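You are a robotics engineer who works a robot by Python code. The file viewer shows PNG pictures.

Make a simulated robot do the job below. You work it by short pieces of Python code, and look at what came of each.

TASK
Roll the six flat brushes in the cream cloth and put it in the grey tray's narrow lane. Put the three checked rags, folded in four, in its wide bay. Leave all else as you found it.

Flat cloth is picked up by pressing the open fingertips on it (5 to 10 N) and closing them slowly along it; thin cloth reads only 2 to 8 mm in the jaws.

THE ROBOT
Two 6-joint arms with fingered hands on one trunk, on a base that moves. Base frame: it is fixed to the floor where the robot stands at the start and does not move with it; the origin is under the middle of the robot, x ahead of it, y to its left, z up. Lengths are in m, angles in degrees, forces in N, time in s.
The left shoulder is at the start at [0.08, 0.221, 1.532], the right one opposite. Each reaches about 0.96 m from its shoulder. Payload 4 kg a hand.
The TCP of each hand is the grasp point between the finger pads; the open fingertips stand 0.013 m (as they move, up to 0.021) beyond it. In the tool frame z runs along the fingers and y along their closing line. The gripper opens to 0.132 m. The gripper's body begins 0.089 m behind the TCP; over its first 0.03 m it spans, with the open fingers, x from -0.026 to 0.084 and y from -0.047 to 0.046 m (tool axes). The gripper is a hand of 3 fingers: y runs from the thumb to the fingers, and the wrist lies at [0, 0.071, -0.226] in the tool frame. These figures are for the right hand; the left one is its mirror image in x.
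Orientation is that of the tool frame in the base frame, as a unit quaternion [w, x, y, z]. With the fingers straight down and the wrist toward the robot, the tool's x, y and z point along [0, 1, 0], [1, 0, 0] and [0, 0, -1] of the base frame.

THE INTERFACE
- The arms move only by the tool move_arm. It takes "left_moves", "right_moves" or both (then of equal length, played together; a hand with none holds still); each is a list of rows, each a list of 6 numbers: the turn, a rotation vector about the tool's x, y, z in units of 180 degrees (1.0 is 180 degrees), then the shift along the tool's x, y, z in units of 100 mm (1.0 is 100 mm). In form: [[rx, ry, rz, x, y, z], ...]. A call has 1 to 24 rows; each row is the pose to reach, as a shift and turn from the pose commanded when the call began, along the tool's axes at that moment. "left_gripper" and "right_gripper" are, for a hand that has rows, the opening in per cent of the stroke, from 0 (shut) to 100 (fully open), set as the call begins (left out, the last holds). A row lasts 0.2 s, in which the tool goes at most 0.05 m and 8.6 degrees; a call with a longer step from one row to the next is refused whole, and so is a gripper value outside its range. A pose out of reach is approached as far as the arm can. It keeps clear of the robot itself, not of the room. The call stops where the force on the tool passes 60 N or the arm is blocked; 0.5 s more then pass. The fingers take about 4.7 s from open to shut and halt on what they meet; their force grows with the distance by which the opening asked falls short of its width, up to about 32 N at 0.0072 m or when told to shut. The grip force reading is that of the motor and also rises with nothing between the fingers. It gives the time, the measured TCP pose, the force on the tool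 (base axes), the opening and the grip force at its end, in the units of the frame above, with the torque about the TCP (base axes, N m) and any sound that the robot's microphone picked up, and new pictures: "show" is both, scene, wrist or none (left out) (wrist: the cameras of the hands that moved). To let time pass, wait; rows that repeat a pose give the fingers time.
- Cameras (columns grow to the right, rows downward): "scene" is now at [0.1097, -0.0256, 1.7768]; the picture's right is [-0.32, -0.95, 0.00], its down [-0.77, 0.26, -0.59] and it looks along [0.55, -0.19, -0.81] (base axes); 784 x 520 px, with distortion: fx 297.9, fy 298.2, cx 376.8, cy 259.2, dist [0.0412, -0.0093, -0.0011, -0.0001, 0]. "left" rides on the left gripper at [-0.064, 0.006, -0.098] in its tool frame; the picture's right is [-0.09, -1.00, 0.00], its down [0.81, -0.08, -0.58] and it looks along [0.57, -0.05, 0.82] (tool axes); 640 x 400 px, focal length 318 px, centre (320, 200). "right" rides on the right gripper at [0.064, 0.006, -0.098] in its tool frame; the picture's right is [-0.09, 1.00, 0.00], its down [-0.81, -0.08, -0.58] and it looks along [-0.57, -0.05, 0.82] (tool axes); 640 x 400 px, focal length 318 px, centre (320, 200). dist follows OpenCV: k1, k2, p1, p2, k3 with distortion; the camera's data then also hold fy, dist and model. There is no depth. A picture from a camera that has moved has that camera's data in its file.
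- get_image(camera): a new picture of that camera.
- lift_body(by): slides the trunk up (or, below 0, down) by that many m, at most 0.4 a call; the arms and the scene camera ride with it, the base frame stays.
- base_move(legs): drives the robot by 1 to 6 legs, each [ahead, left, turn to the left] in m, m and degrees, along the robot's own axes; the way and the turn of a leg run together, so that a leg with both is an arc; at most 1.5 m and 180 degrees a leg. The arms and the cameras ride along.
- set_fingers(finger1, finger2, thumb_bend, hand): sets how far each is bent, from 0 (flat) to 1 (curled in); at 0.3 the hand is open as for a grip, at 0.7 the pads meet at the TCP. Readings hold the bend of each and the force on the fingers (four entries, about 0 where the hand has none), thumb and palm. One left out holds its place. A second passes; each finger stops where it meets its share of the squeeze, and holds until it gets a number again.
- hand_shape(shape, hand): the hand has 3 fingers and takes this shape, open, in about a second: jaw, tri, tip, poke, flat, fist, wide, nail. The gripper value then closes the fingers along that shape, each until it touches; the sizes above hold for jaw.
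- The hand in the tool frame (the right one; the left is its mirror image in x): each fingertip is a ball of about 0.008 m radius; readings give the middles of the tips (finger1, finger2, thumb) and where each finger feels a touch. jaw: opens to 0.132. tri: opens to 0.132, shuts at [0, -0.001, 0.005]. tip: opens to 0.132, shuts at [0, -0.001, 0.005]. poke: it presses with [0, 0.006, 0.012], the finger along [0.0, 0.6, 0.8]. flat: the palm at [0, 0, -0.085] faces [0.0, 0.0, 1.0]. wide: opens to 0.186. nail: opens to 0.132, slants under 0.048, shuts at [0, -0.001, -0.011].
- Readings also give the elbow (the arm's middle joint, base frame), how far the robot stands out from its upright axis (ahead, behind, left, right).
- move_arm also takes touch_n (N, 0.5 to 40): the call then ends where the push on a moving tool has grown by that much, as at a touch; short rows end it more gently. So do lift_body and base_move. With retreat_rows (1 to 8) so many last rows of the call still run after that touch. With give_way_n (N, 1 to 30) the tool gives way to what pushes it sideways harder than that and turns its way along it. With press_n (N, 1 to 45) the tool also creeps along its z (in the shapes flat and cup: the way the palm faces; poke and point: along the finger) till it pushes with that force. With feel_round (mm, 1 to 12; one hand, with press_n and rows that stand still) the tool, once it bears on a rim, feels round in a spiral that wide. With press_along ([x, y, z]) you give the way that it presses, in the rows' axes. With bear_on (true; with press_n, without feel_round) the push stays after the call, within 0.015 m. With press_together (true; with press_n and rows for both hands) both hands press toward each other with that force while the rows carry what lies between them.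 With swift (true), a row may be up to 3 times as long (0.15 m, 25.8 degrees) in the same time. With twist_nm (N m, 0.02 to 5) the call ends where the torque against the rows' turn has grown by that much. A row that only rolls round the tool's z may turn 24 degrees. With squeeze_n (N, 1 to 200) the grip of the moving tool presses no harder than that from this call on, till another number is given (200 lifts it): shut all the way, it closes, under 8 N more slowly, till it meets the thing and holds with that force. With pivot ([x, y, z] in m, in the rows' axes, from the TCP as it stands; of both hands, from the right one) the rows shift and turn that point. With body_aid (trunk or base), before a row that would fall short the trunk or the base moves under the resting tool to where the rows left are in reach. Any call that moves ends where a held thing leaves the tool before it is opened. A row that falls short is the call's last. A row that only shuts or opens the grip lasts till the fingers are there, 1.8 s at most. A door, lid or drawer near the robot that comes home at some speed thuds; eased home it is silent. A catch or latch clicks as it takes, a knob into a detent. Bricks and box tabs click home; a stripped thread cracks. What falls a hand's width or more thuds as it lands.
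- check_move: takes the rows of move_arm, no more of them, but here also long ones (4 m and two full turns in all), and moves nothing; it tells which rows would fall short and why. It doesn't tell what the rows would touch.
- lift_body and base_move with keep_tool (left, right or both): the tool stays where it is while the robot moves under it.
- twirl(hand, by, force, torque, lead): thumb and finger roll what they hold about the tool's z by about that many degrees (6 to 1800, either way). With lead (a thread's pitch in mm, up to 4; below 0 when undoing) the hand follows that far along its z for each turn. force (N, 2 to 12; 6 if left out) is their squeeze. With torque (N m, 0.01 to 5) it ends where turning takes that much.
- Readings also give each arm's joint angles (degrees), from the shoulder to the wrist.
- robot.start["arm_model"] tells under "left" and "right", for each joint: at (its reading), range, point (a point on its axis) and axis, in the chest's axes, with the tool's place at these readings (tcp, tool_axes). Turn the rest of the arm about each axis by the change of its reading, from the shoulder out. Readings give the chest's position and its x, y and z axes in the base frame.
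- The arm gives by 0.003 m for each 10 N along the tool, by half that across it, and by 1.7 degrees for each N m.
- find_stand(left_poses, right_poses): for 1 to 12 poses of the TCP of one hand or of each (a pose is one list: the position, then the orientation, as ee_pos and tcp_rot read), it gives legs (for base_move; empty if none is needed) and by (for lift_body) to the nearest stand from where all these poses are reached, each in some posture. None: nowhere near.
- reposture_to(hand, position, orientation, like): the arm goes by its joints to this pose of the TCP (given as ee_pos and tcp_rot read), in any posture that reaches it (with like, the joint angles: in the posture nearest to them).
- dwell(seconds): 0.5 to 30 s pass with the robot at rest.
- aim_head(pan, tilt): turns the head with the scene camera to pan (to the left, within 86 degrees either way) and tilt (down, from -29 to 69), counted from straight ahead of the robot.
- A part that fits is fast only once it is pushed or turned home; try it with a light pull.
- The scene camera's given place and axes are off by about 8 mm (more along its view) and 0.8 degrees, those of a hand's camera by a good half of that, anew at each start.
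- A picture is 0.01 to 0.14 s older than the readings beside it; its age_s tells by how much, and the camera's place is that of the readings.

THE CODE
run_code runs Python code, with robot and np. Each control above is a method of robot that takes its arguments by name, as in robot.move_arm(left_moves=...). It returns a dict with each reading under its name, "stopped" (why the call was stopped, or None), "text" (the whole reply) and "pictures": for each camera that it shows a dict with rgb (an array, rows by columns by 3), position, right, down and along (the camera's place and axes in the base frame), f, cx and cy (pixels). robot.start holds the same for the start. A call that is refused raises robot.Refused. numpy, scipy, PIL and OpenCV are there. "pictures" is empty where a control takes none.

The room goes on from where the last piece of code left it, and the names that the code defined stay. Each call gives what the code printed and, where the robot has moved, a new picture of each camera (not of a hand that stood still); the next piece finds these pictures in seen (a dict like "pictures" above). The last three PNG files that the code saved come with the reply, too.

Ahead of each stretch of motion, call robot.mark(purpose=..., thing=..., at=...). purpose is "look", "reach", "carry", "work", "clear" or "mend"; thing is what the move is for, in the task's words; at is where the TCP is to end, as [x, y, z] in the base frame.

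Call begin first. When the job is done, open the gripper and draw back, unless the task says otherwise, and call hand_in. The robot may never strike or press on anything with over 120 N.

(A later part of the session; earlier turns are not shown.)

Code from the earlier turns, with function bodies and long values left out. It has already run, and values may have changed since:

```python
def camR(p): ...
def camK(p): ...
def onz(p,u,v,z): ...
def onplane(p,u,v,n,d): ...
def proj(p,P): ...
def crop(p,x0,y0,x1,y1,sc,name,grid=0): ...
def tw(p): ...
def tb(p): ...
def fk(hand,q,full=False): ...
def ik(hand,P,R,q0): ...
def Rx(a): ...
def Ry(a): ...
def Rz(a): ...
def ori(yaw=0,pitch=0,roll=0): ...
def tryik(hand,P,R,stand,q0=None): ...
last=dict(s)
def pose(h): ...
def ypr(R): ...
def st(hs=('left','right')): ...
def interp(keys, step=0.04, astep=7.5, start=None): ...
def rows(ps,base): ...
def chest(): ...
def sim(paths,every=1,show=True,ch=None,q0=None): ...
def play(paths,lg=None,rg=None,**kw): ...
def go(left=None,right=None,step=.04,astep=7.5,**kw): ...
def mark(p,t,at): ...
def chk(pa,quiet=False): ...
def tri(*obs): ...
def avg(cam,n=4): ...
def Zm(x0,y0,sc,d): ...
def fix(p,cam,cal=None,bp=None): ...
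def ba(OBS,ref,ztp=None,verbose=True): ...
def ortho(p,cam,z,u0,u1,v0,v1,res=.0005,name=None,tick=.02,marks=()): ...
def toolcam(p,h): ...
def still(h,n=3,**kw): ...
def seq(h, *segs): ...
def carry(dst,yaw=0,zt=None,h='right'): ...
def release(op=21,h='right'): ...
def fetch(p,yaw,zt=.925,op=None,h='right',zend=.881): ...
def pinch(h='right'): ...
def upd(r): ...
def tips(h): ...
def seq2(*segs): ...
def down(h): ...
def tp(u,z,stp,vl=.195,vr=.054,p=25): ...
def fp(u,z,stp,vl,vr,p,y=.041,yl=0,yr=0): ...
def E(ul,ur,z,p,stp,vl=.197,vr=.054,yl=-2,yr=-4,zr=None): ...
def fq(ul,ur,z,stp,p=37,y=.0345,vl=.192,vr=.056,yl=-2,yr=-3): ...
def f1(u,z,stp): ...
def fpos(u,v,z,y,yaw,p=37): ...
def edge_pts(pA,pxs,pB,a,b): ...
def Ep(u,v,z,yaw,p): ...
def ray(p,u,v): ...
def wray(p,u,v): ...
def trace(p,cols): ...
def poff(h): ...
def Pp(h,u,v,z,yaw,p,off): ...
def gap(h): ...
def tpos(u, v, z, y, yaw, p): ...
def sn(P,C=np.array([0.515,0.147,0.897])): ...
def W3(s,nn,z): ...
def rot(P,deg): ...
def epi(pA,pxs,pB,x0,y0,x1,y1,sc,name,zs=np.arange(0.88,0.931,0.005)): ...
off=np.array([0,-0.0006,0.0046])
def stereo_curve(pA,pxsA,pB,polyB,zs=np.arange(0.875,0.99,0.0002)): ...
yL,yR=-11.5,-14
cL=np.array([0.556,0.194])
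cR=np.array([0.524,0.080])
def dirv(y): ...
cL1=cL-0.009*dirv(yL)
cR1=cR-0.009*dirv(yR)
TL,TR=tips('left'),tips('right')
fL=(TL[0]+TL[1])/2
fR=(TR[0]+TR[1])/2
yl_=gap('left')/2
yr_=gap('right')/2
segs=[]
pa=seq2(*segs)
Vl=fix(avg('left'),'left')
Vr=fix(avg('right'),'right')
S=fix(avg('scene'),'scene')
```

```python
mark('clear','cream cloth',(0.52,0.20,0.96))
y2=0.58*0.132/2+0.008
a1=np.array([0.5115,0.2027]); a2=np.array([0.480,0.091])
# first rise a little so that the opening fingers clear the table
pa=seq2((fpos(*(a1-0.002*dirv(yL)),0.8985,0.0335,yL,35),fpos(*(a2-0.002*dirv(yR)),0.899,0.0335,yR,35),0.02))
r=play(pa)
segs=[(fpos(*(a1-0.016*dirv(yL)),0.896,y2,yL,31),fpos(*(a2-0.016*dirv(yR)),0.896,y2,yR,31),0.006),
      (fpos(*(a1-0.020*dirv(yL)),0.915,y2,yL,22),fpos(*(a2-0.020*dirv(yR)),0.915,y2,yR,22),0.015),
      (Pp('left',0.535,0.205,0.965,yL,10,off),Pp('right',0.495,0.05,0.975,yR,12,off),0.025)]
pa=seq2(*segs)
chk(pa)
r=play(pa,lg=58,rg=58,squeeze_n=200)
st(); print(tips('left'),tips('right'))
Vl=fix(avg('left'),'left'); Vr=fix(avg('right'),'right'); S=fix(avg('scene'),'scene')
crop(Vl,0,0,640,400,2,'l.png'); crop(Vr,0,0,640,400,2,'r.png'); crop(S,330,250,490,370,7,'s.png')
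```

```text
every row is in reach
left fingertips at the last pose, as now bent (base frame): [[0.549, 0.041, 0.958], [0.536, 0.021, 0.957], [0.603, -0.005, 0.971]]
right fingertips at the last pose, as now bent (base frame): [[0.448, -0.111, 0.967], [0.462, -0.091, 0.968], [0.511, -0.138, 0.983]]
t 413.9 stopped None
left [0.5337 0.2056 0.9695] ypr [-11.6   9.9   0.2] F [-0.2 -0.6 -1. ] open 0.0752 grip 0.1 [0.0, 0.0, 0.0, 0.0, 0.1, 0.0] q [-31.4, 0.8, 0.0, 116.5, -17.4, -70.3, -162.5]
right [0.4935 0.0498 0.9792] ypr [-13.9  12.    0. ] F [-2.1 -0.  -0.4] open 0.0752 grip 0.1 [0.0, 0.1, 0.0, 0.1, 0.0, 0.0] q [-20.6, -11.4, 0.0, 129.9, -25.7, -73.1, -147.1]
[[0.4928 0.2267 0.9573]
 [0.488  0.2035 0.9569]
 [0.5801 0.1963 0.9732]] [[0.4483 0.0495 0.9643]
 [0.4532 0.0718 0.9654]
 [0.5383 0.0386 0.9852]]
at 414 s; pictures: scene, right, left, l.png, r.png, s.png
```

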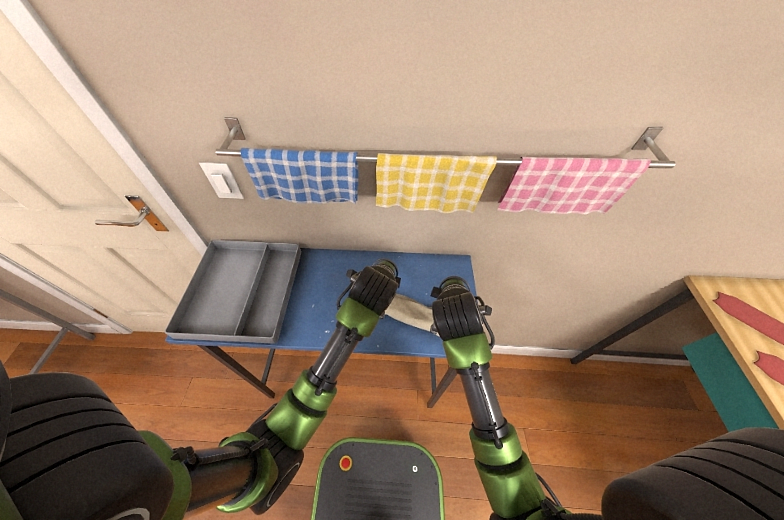

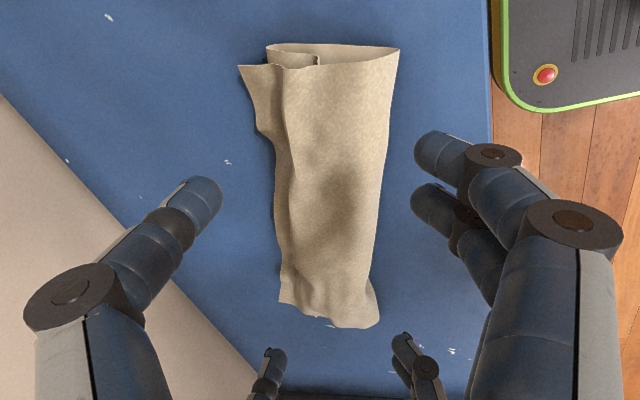

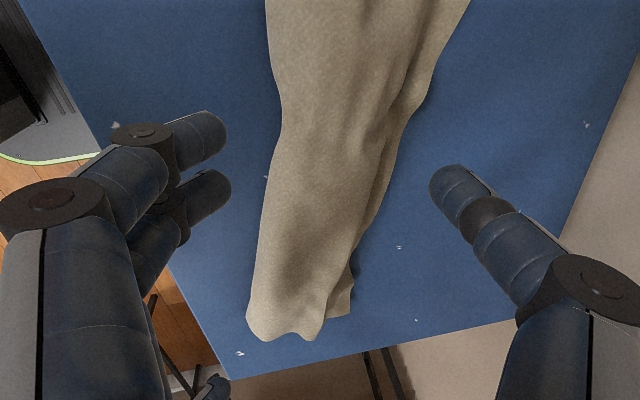

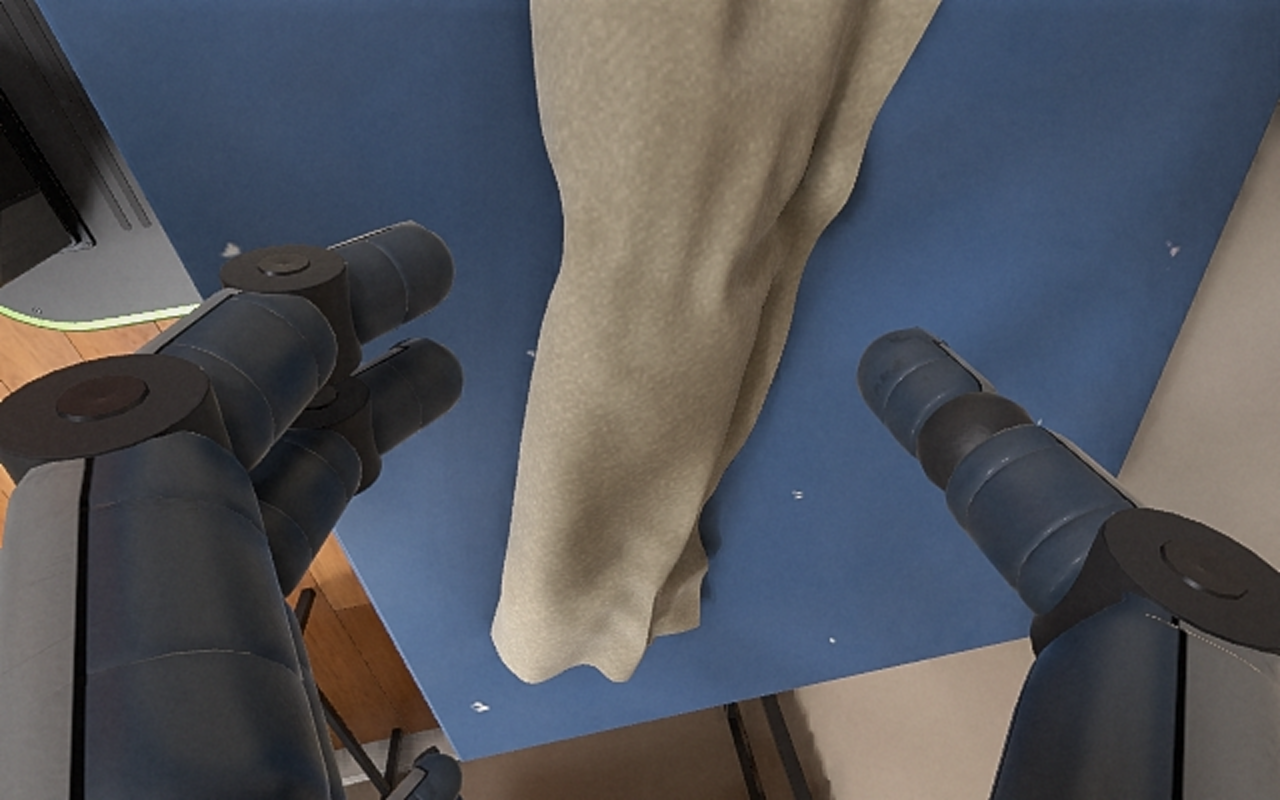

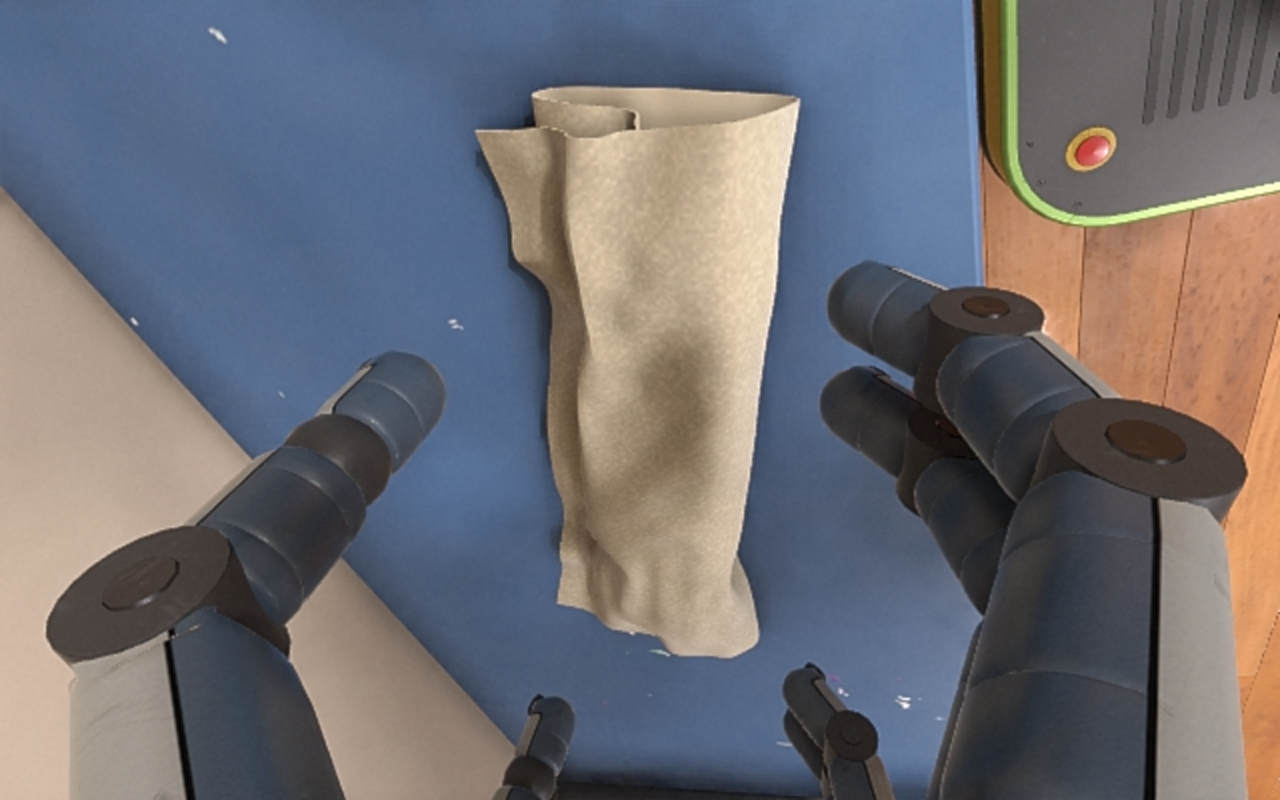

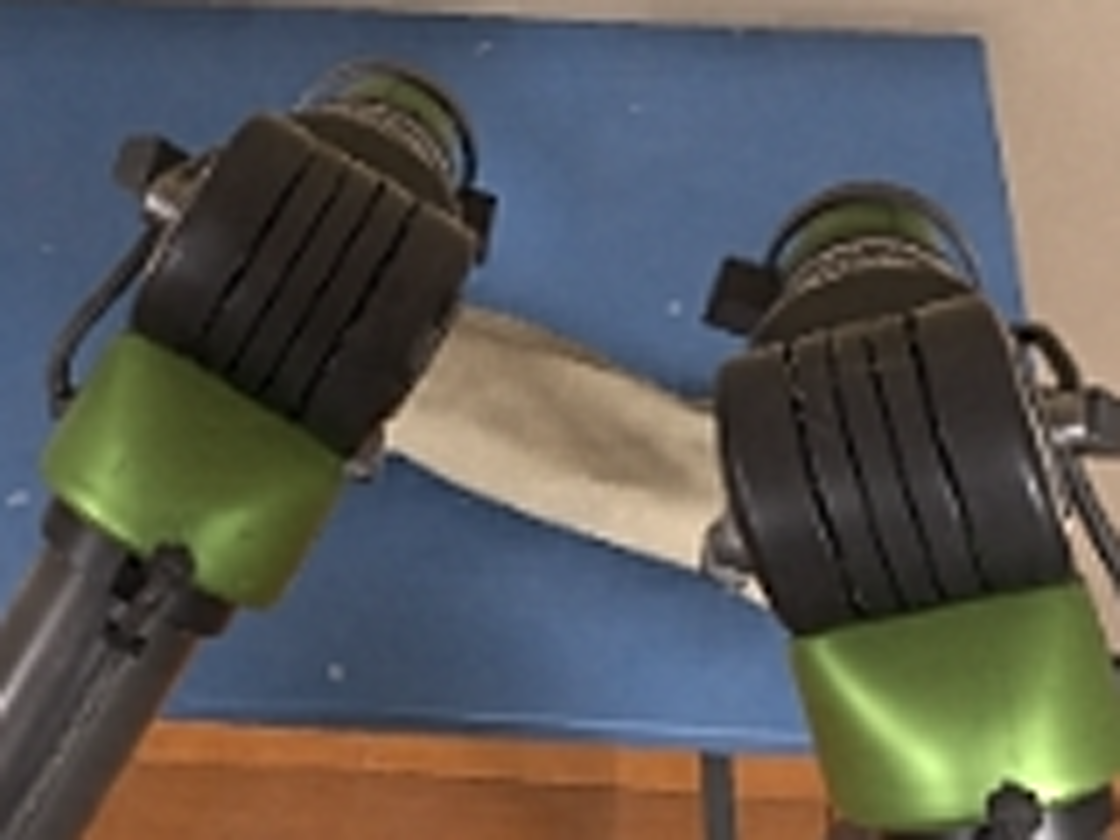

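```python
Vl47,Vr47,S47=Vl,Vr,S
ortho(Vr,None,0.895,0.44,0.66,-0.02,0.30,0.0003,'or.png',0.02)
ortho(Vl,None,0.895,0.44,0.66,-0.02,0.30,0.0003,'ol.png',0.02)
crop(Vr,220,20,420,160,6,'r.png',grid=20)
print('tail corner R',tri((Vl,350,314),(Vr,238,65)))
```

```text
tail corner R (array([0.5489, 0.0081, 0.8919]), [0.8, 1.3])
at 414 s; pictures: or.png, ol.png, r.png
```

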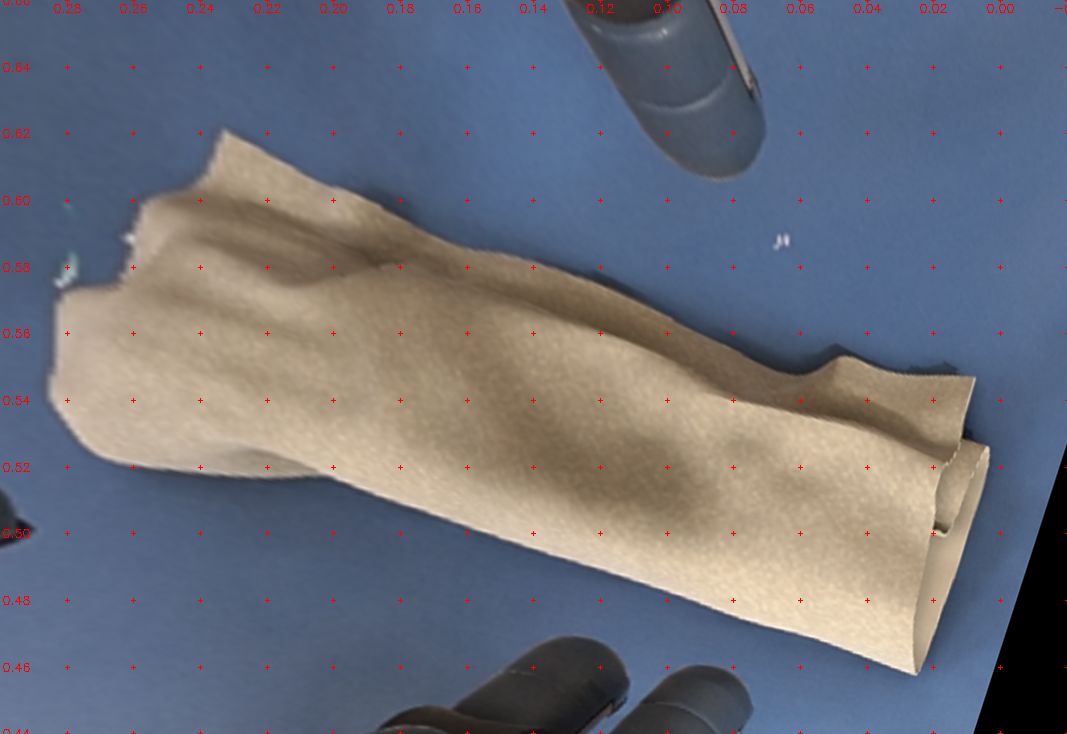

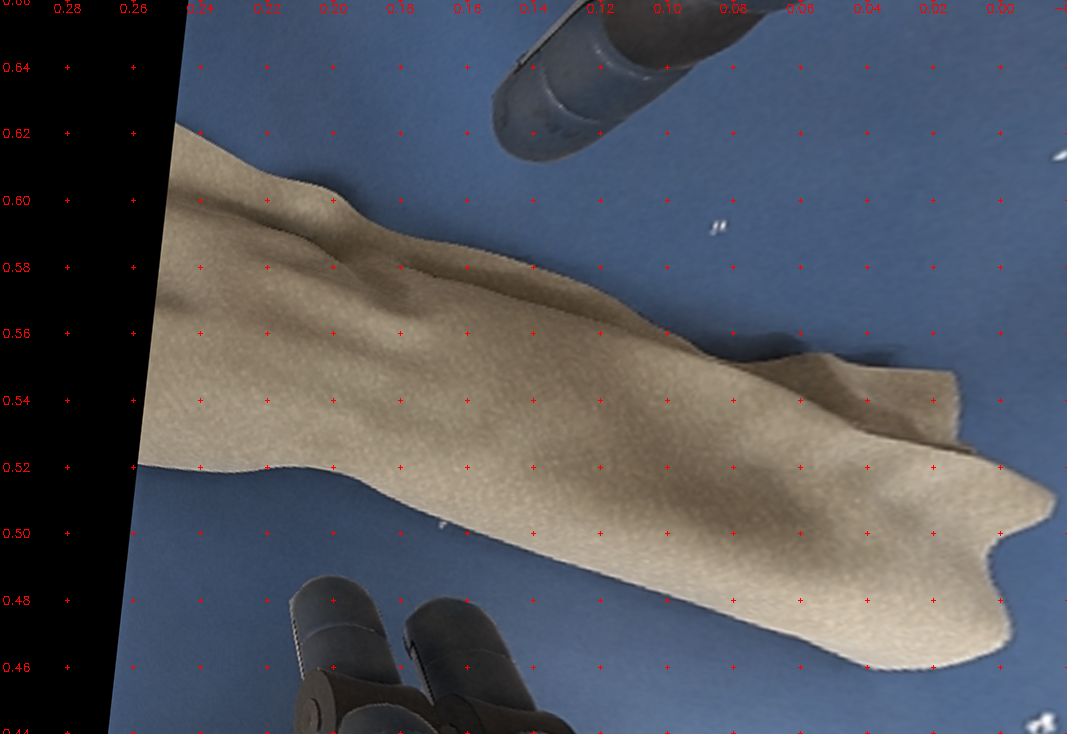

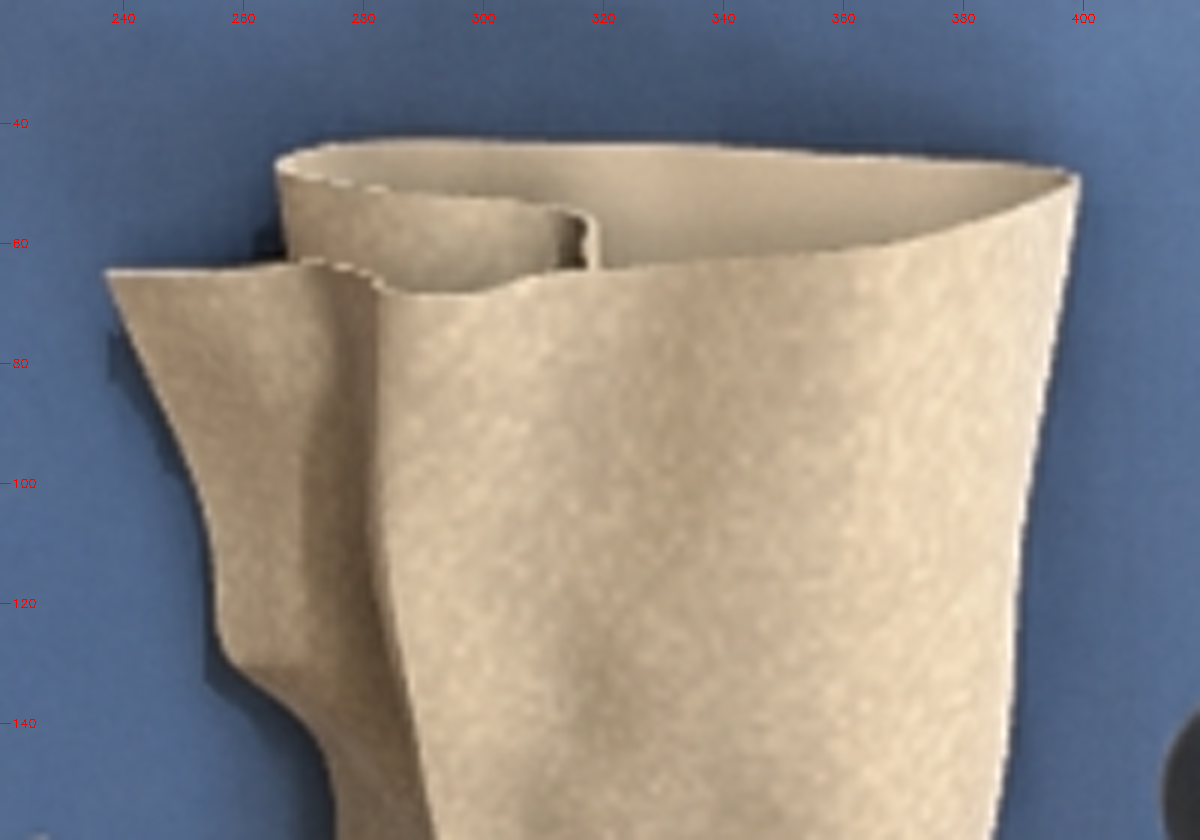

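```python
mark('reach','rolled cloth with the brushes',(0.530,0.135,0.896))
yL=-18
segs=[(Pp('left',0.532,0.165,0.958,-15,4,off),Pp('right',0.485,0.0,0.995,-14,15,off),0.03),
      (Pp('left',0.530,0.135,0.935,yL,0,off),Pp('right',0.48,-0.03,1.0,-14,18,off),0.025),
      (Pp('left',0.530,0.135,0.892,yL,-0.5,off),Pp('right',0.48,-0.04,1.0,-14,20,off),0.015)]
pa=seq2(*segs)
chk(pa)
r=play(pa,lg=83)
st(); print(tips('left'))
Vl=fix(avg('left'),'left'); Vr=fix(avg('right'),'right')
crop(Vl,0,0,640,400,2,'l.png'); crop(Vr,0,0,640,400,2,'r.png')
```

```text
every row is in reach
left fingertips at the last pose, as now bent (base frame): [[0.515, -0.014, 0.892], [0.501, -0.034, 0.892], [0.582, -0.081, 0.892]]
right fingertips at the last pose, as now bent (base frame): [[0.396, -0.184, 0.983], [0.409, -0.164, 0.985], [0.474, -0.224, 1.016]]
t 415.8 stopped None
left [0.5295 0.1348 0.8972] ypr [-17.7  -0.5  -0.2] F [-0.5 -0.1 -0.6] open 0.1088 grip 0.0 [0.1, 0.0, 0.0, 0.0, 0.0, 0.0] q [-35.8, 8.2, 0.0, 97.8, -11.9, -68.0, -161.3]
right [ 0.4783 -0.0395  1.0041] ypr [-14.1  19.8   0.1] F [-3.6 -0.1 -0.4] open 0.0752 grip 0.0 [0.0, 0.0, 0.0, 0.1, 0.0, 0.0] q [-2.7, -20.9, 0.0, 138.7, -13.2, -59.6, -160.8]
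[[0.4731 0.1659 0.8929]
 [0.467  0.1417 0.8923]
 [0.5901 0.1155 0.8932]]
at 416 s; pictures: scene, right, left, l.png, r.png
```

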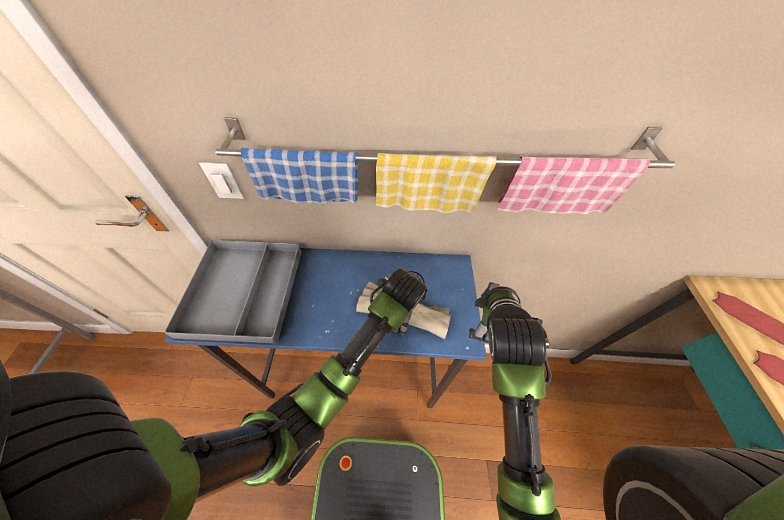

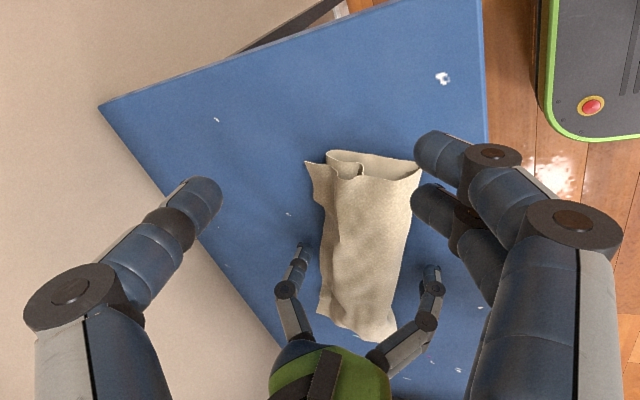

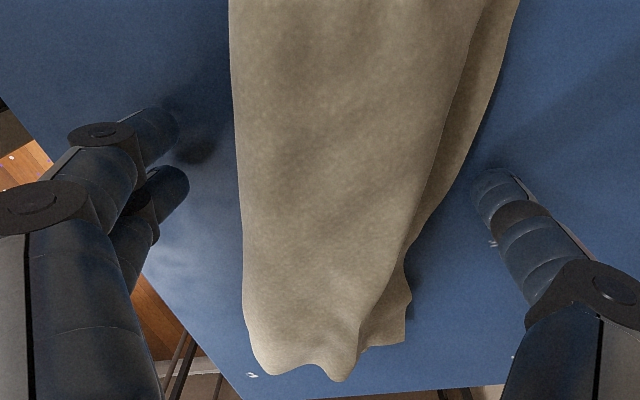

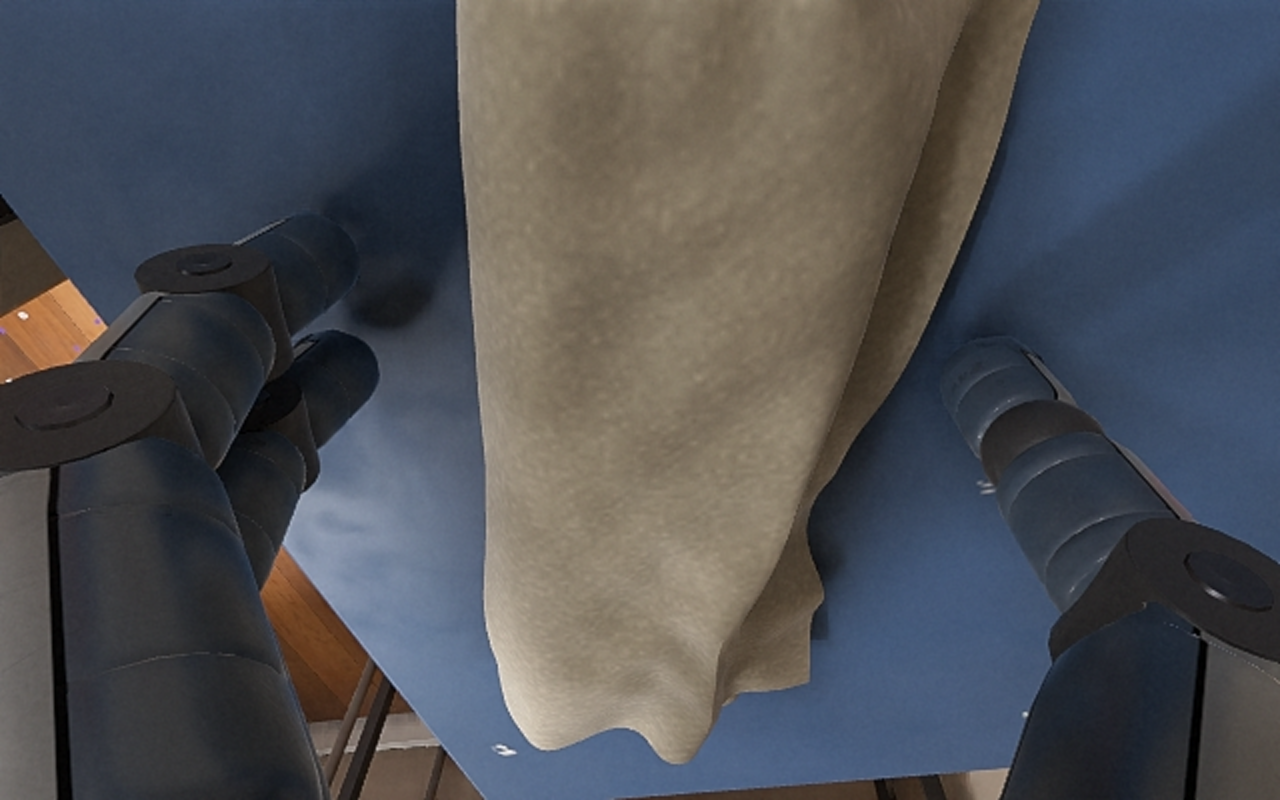

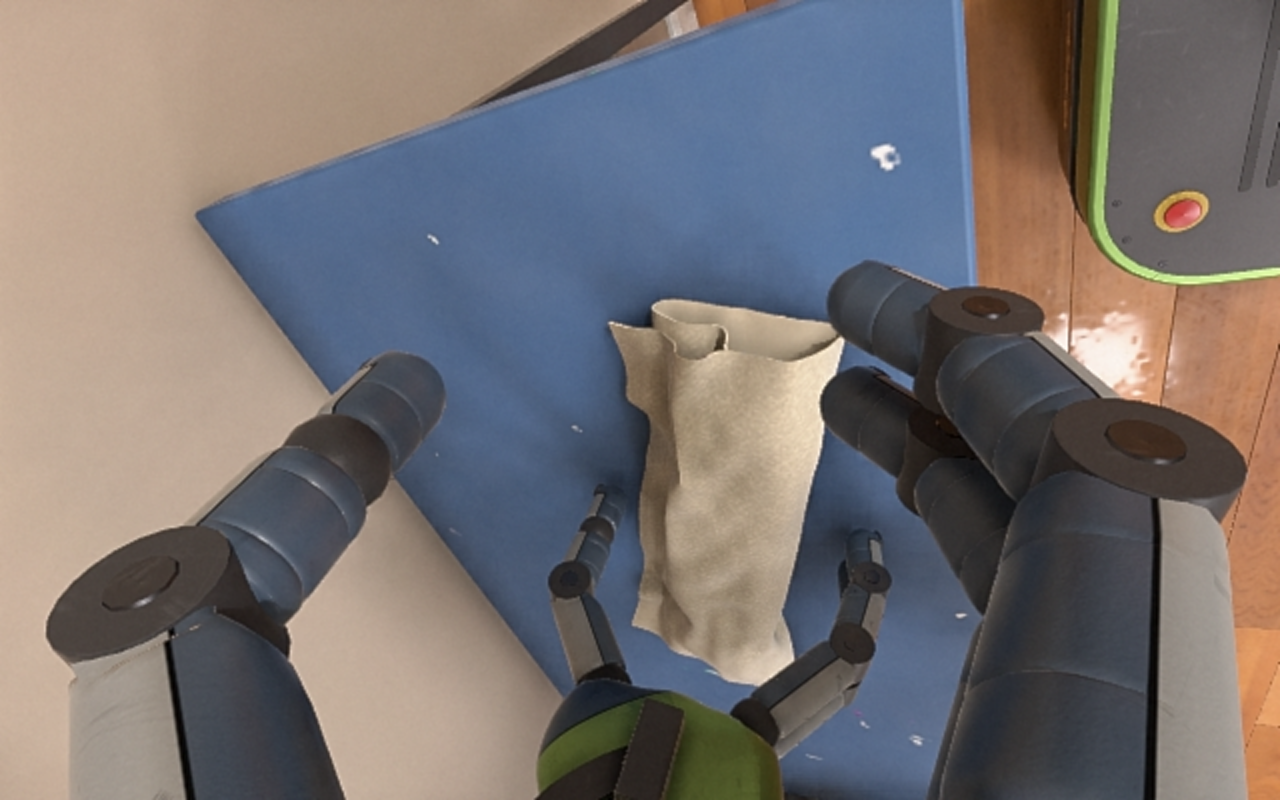

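```python
mark('reach','rolled cloth with the brushes',(0.530,0.135,0.895))
r=upd(robot.move_arm(left_moves=[[0,0,0,0,0,0.012],[0,0,0,0,0,0.02],[0,0,0,0,0,0.02],[0,0,0,0,0,0.02]],left_gripper=18,squeeze_n=14))
st(['left']); print(tips('left'),gap('left'),last['left_bend'],last['left_wrist_torque'],last.get('left_mean force'))
Vl=fix(avg('left'),'left'); Vr=fix(avg('right'),'right')
crop(Vl,0,0,640,400,2,'l.png'); crop(Vr,240,100,480,400,3.8,'r.png')
```

```text
t 418.1 stopped None
left [0.5298 0.1341 0.8937] ypr [-17.8  -0.4  -0.2] F [-0.5 -0.5 -0.5] open 0.0259 grip 11.4 [1.0, 0.0, 0.0, 0.0, 0.1, 0.1] q [-35.8, 8.2, 0.0, 97.2, -12.0, -67.4, -161.2]
[[0.5157 0.1518 0.89  ]
 [0.5084 0.128  0.8896]
 [0.5453 0.1297 0.8926]] 0.0349 [0.64, 0.64, 0.63] [0.06, -0.09, 0.05] [-0.55, -0.45, 0.11]
at 418 s; pictures: scene, left, l.png, r.png
```

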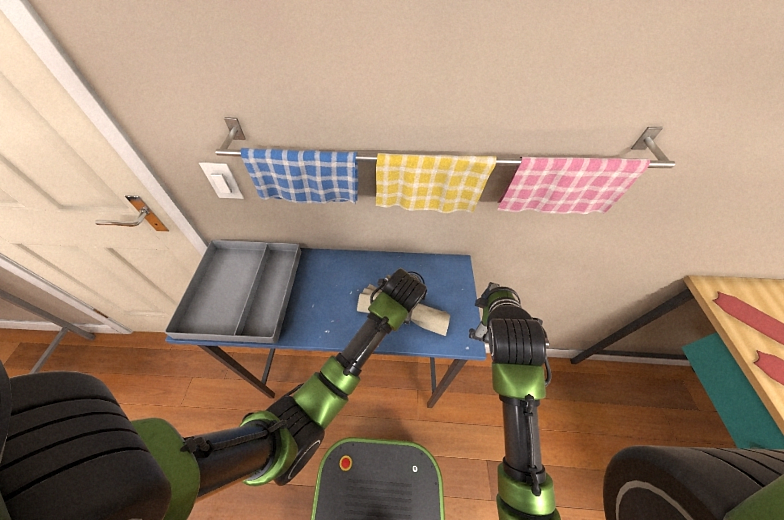

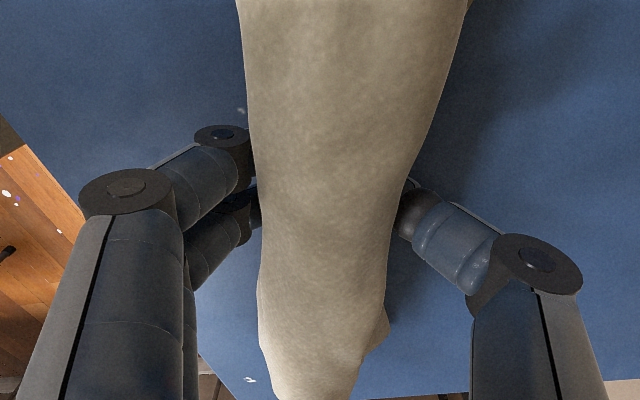

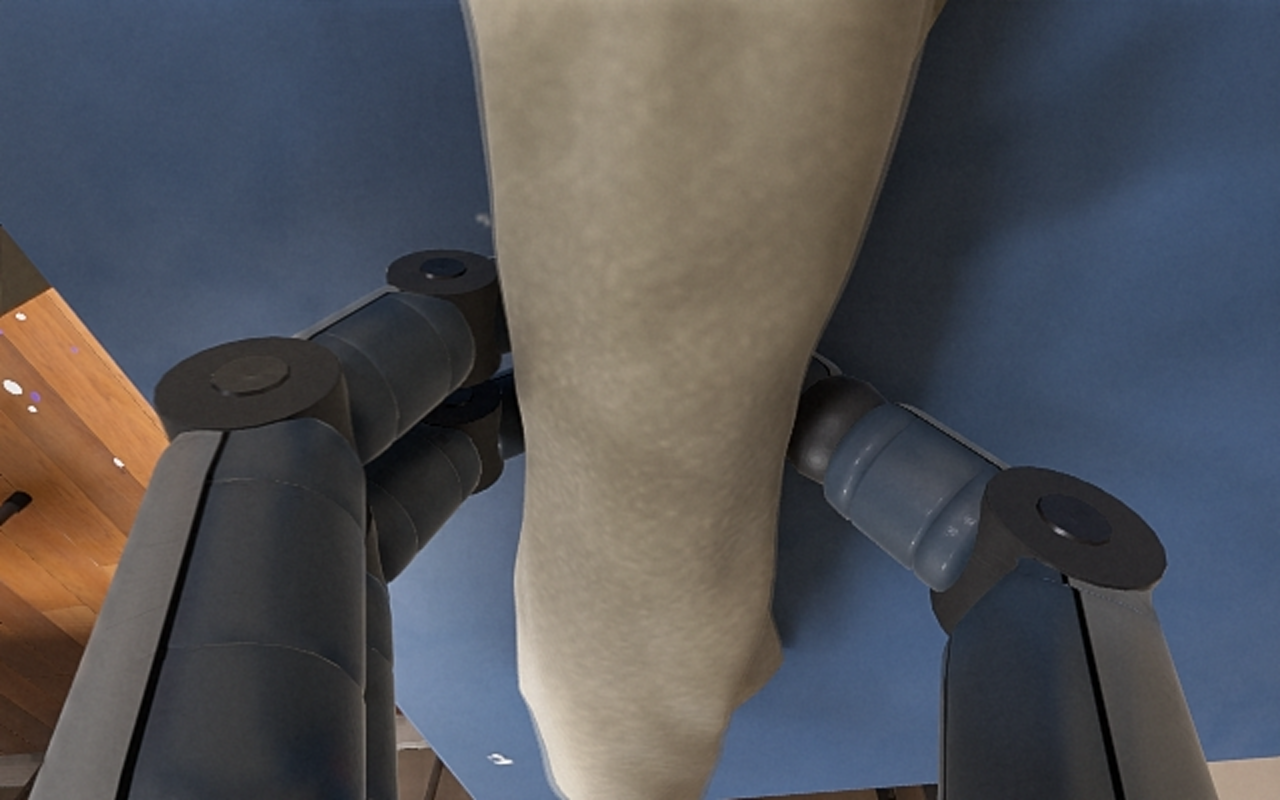

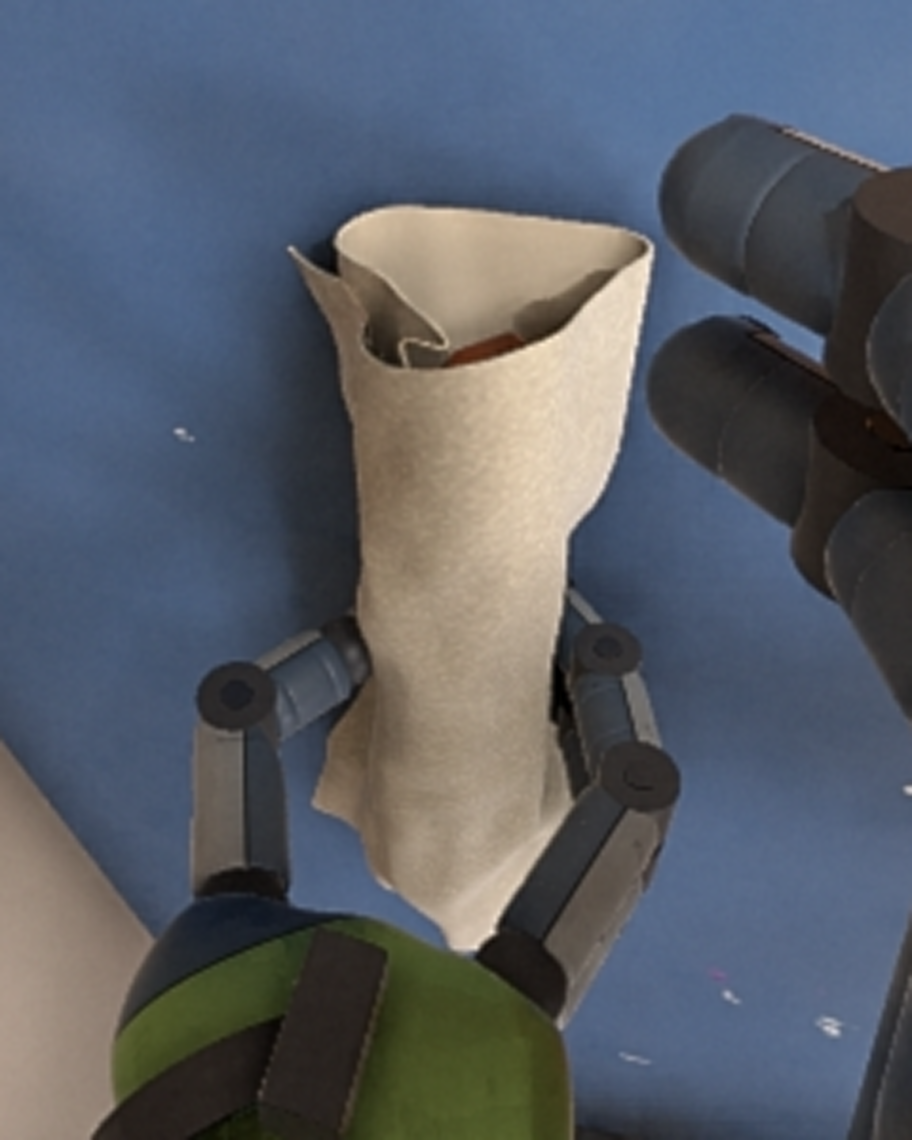

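```python
r=upd(robot.dwell(seconds=0.5))
st(['left']); print(tips('left'),gap('left'),last['left_bend'],last['left_wrist_torque'],last.get('left_mean force'))
Vl48=fix(avg('left'),'left'); Vr48=fix(avg('right'),'right')
tq0=np.array(last['left_wrist_torque']); f0=np.array(last.get('left_mean force'))
print([k for k in last if k.startswith('left')])
crop(Vr48,240,100,480,400,3.8,'r.png')
```

```text
t 418.9 stopped None
left [0.5305 0.1347 0.8942] ypr [-17.7  -0.4  -0.3] F [-0.9 -0.5  0.4] open 0.0221 grip 1.2 [1.0, 0.0, 0.0, 0.0, 0.0, 0.0] q [-35.7, 8.2, 0.0, 97.2, -12.0, -67.5, -161.3]
[[0.5176 0.1512 0.8887]
 [0.5082 0.1287 0.89  ]
 [0.5464 0.1302 0.8906]] 0.0349 [0.64, 0.63, 0.64] [0.08, -0.08, 0.04] [-0.83, -0.28, -0.09]
['left_ee_pos', 'left_tcp_rot', 'left_contact_force', 'left_wrist_torque', 'left_opening', 'left_finger_force', 'left_shape', 'left_bend', 'left_finger forces', 'left_fingertips', 'left_joint angles', 'left_elbow', "left joints allow a turn about the tool's z of", 'left_mean force', 'left_touch']
at 419 s; pictures: scene, left, r.png
```

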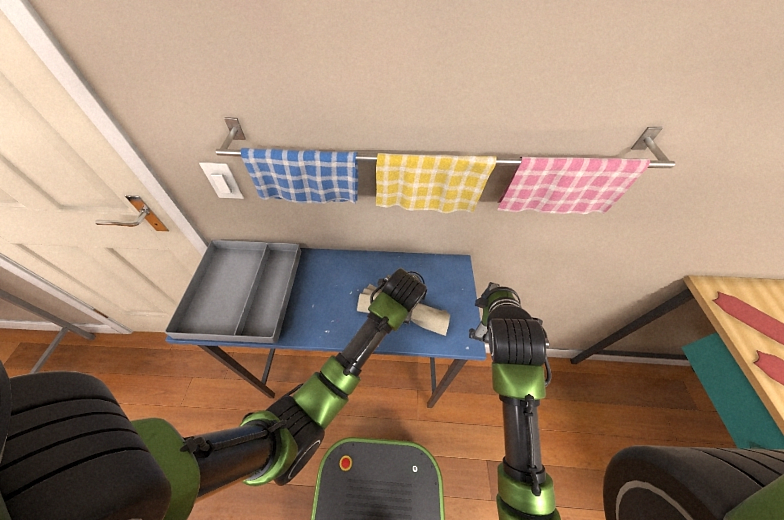

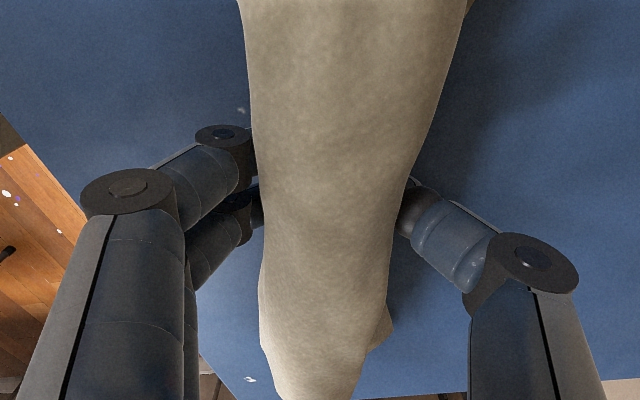

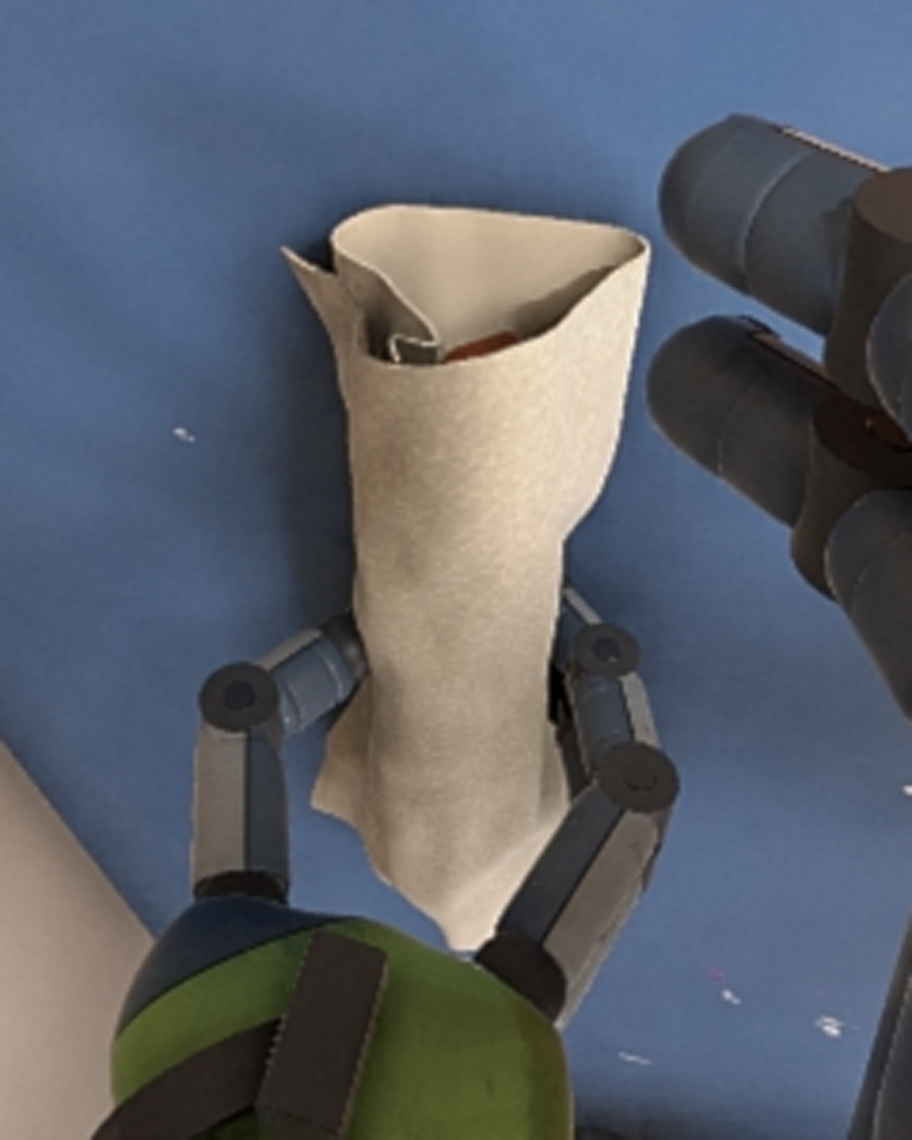

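```python
r=upd(robot.move_arm(left_moves=[[0,0,0,0,0,0.0]]*4,left_gripper=0,squeeze_n=14))
st(['left']); print(tips('left'),gap('left'),last['left_bend'],last['left_wrist_torque'],last.get('left_mean force'),last.get('left_touch'))
Vl=fix(avg('left'),'left'); Vr=fix(avg('right'),'right')
crop(Vl,0,0,640,400,2,'l.png'); crop(Vr,240,100,480,400,3.8,'r.png')
```

```text
t 420.2 stopped None
left [0.5305 0.1347 0.8943] ypr [-17.7  -0.6  -0.3] F [-0.6 -0.4  1. ] open 0.0202 grip 14.7 [2.9, 1.9, 0.1, 0.0, 0.7, 0.1] q [-35.7, 8.3, 0.0, 97.2, -11.9, -67.6, -161.3]
[[0.5176 0.1516 0.8891]
 [0.5082 0.1287 0.8901]
 [0.5457 0.1298 0.8914]] 0.0345 [0.64, 0.64, 0.64] [0.06, -0.05, 0.06] [-0.7, -0.3, 0.97] [[-0.0119, 0.0122, 0.0071], [0.0105, 0.0168, 0.0135], [0.0, -0.0079, 0.001]]
at 421 s; pictures: scene, l.png, r.png
```

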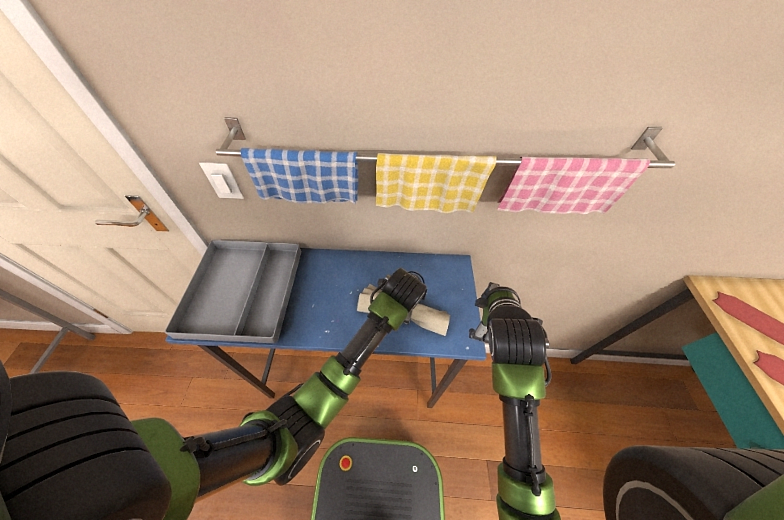

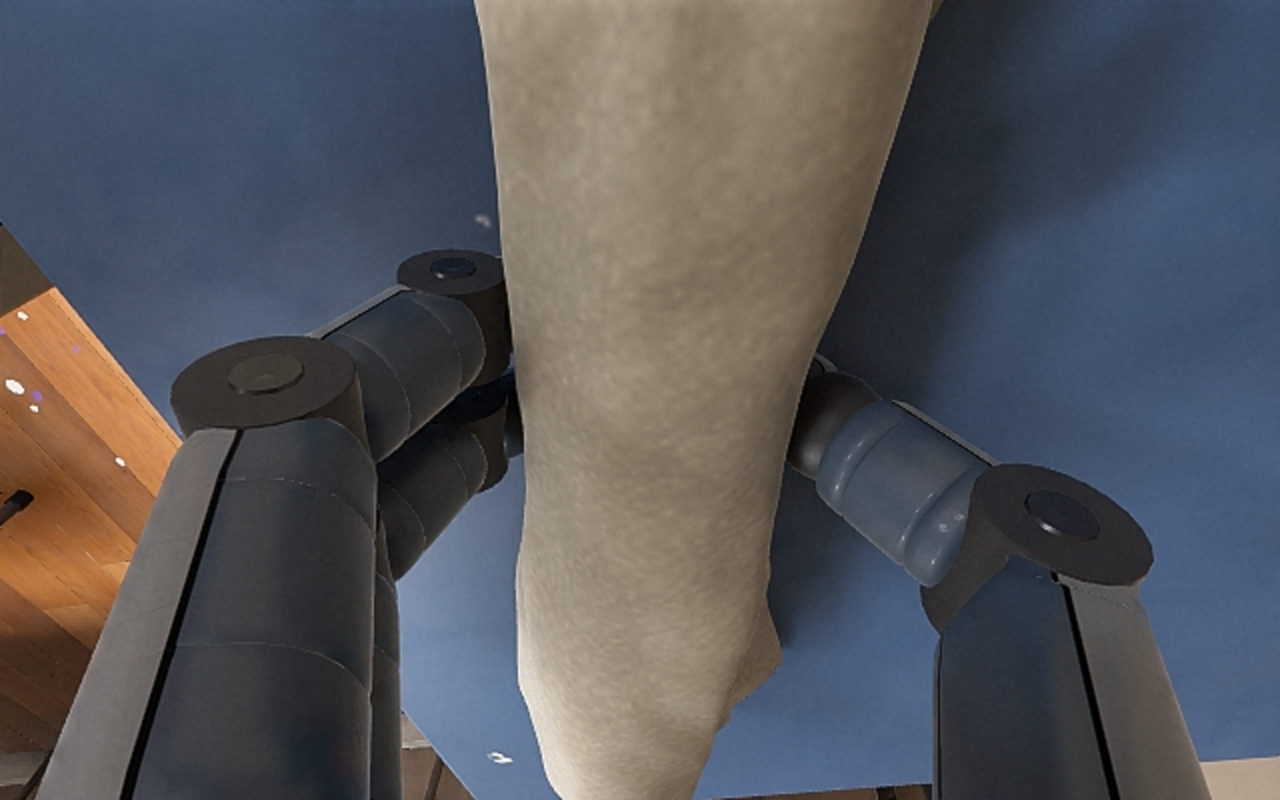

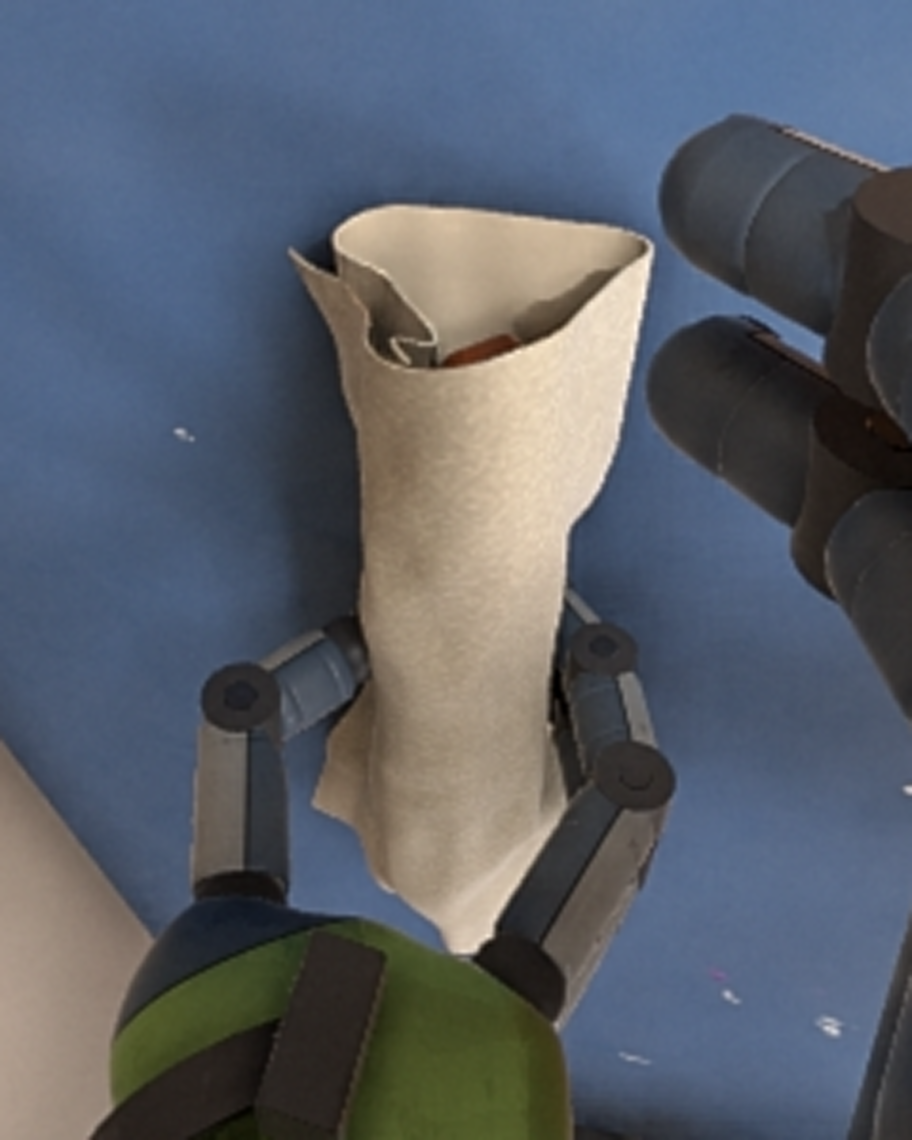

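```python
mark('carry','rolled cloth with the brushes',(0.5305,0.1347,0.897))
r=upd(robot.move_arm(left_moves=[[0,0,0,0,0,-0.01],[0,0,0,0,0,-0.018],[0,0,0,0,0,-0.022],[0,0,0,0,0,-0.025],[0,0,0,0,0,-0.025],[0,0,0,0,0,-0.025]],left_gripper=0,squeeze_n=20))
st(['left']); print(tips('left'),gap('left'),last['left_bend'],last['left_wrist_torque'],last.get('left_mean force'),last.get('left_touch'))
Vl=fix(avg('left'),'left'); Vr=fix(avg('right'),'right')
crop(Vl,0,0,640,400,2,'l.png'); crop(Vr,240,100,480,400,3.8,'r.png')
```

```text
t 422.7 stopped None
left [0.5302 0.1343 0.8966] ypr [-17.7  -0.4  -0.3] F [-0.4 -0.7 -1.1] open 0.0198 grip 19.8 [3.8, 1.6, 0.0, 0.1, 1.4, 0.1] q [-35.8, 8.3, 0.0, 97.6, -12.0, -67.9, -161.3]
[[0.5171 0.1512 0.893 ]
 [0.5099 0.1279 0.8911]
 [0.5439 0.1304 0.8946]] 0.0319 [0.65, 0.65, 0.65] [0.05, -0.08, 0.02] [-0.75, -0.62, -1.28] [[-0.0117, 0.0106, 0.0065], [0.011, 0.0095, 0.0061], [0.0006, -0.0069, -0.004]]
at 423 s; pictures: scene, l.png, r.png
```

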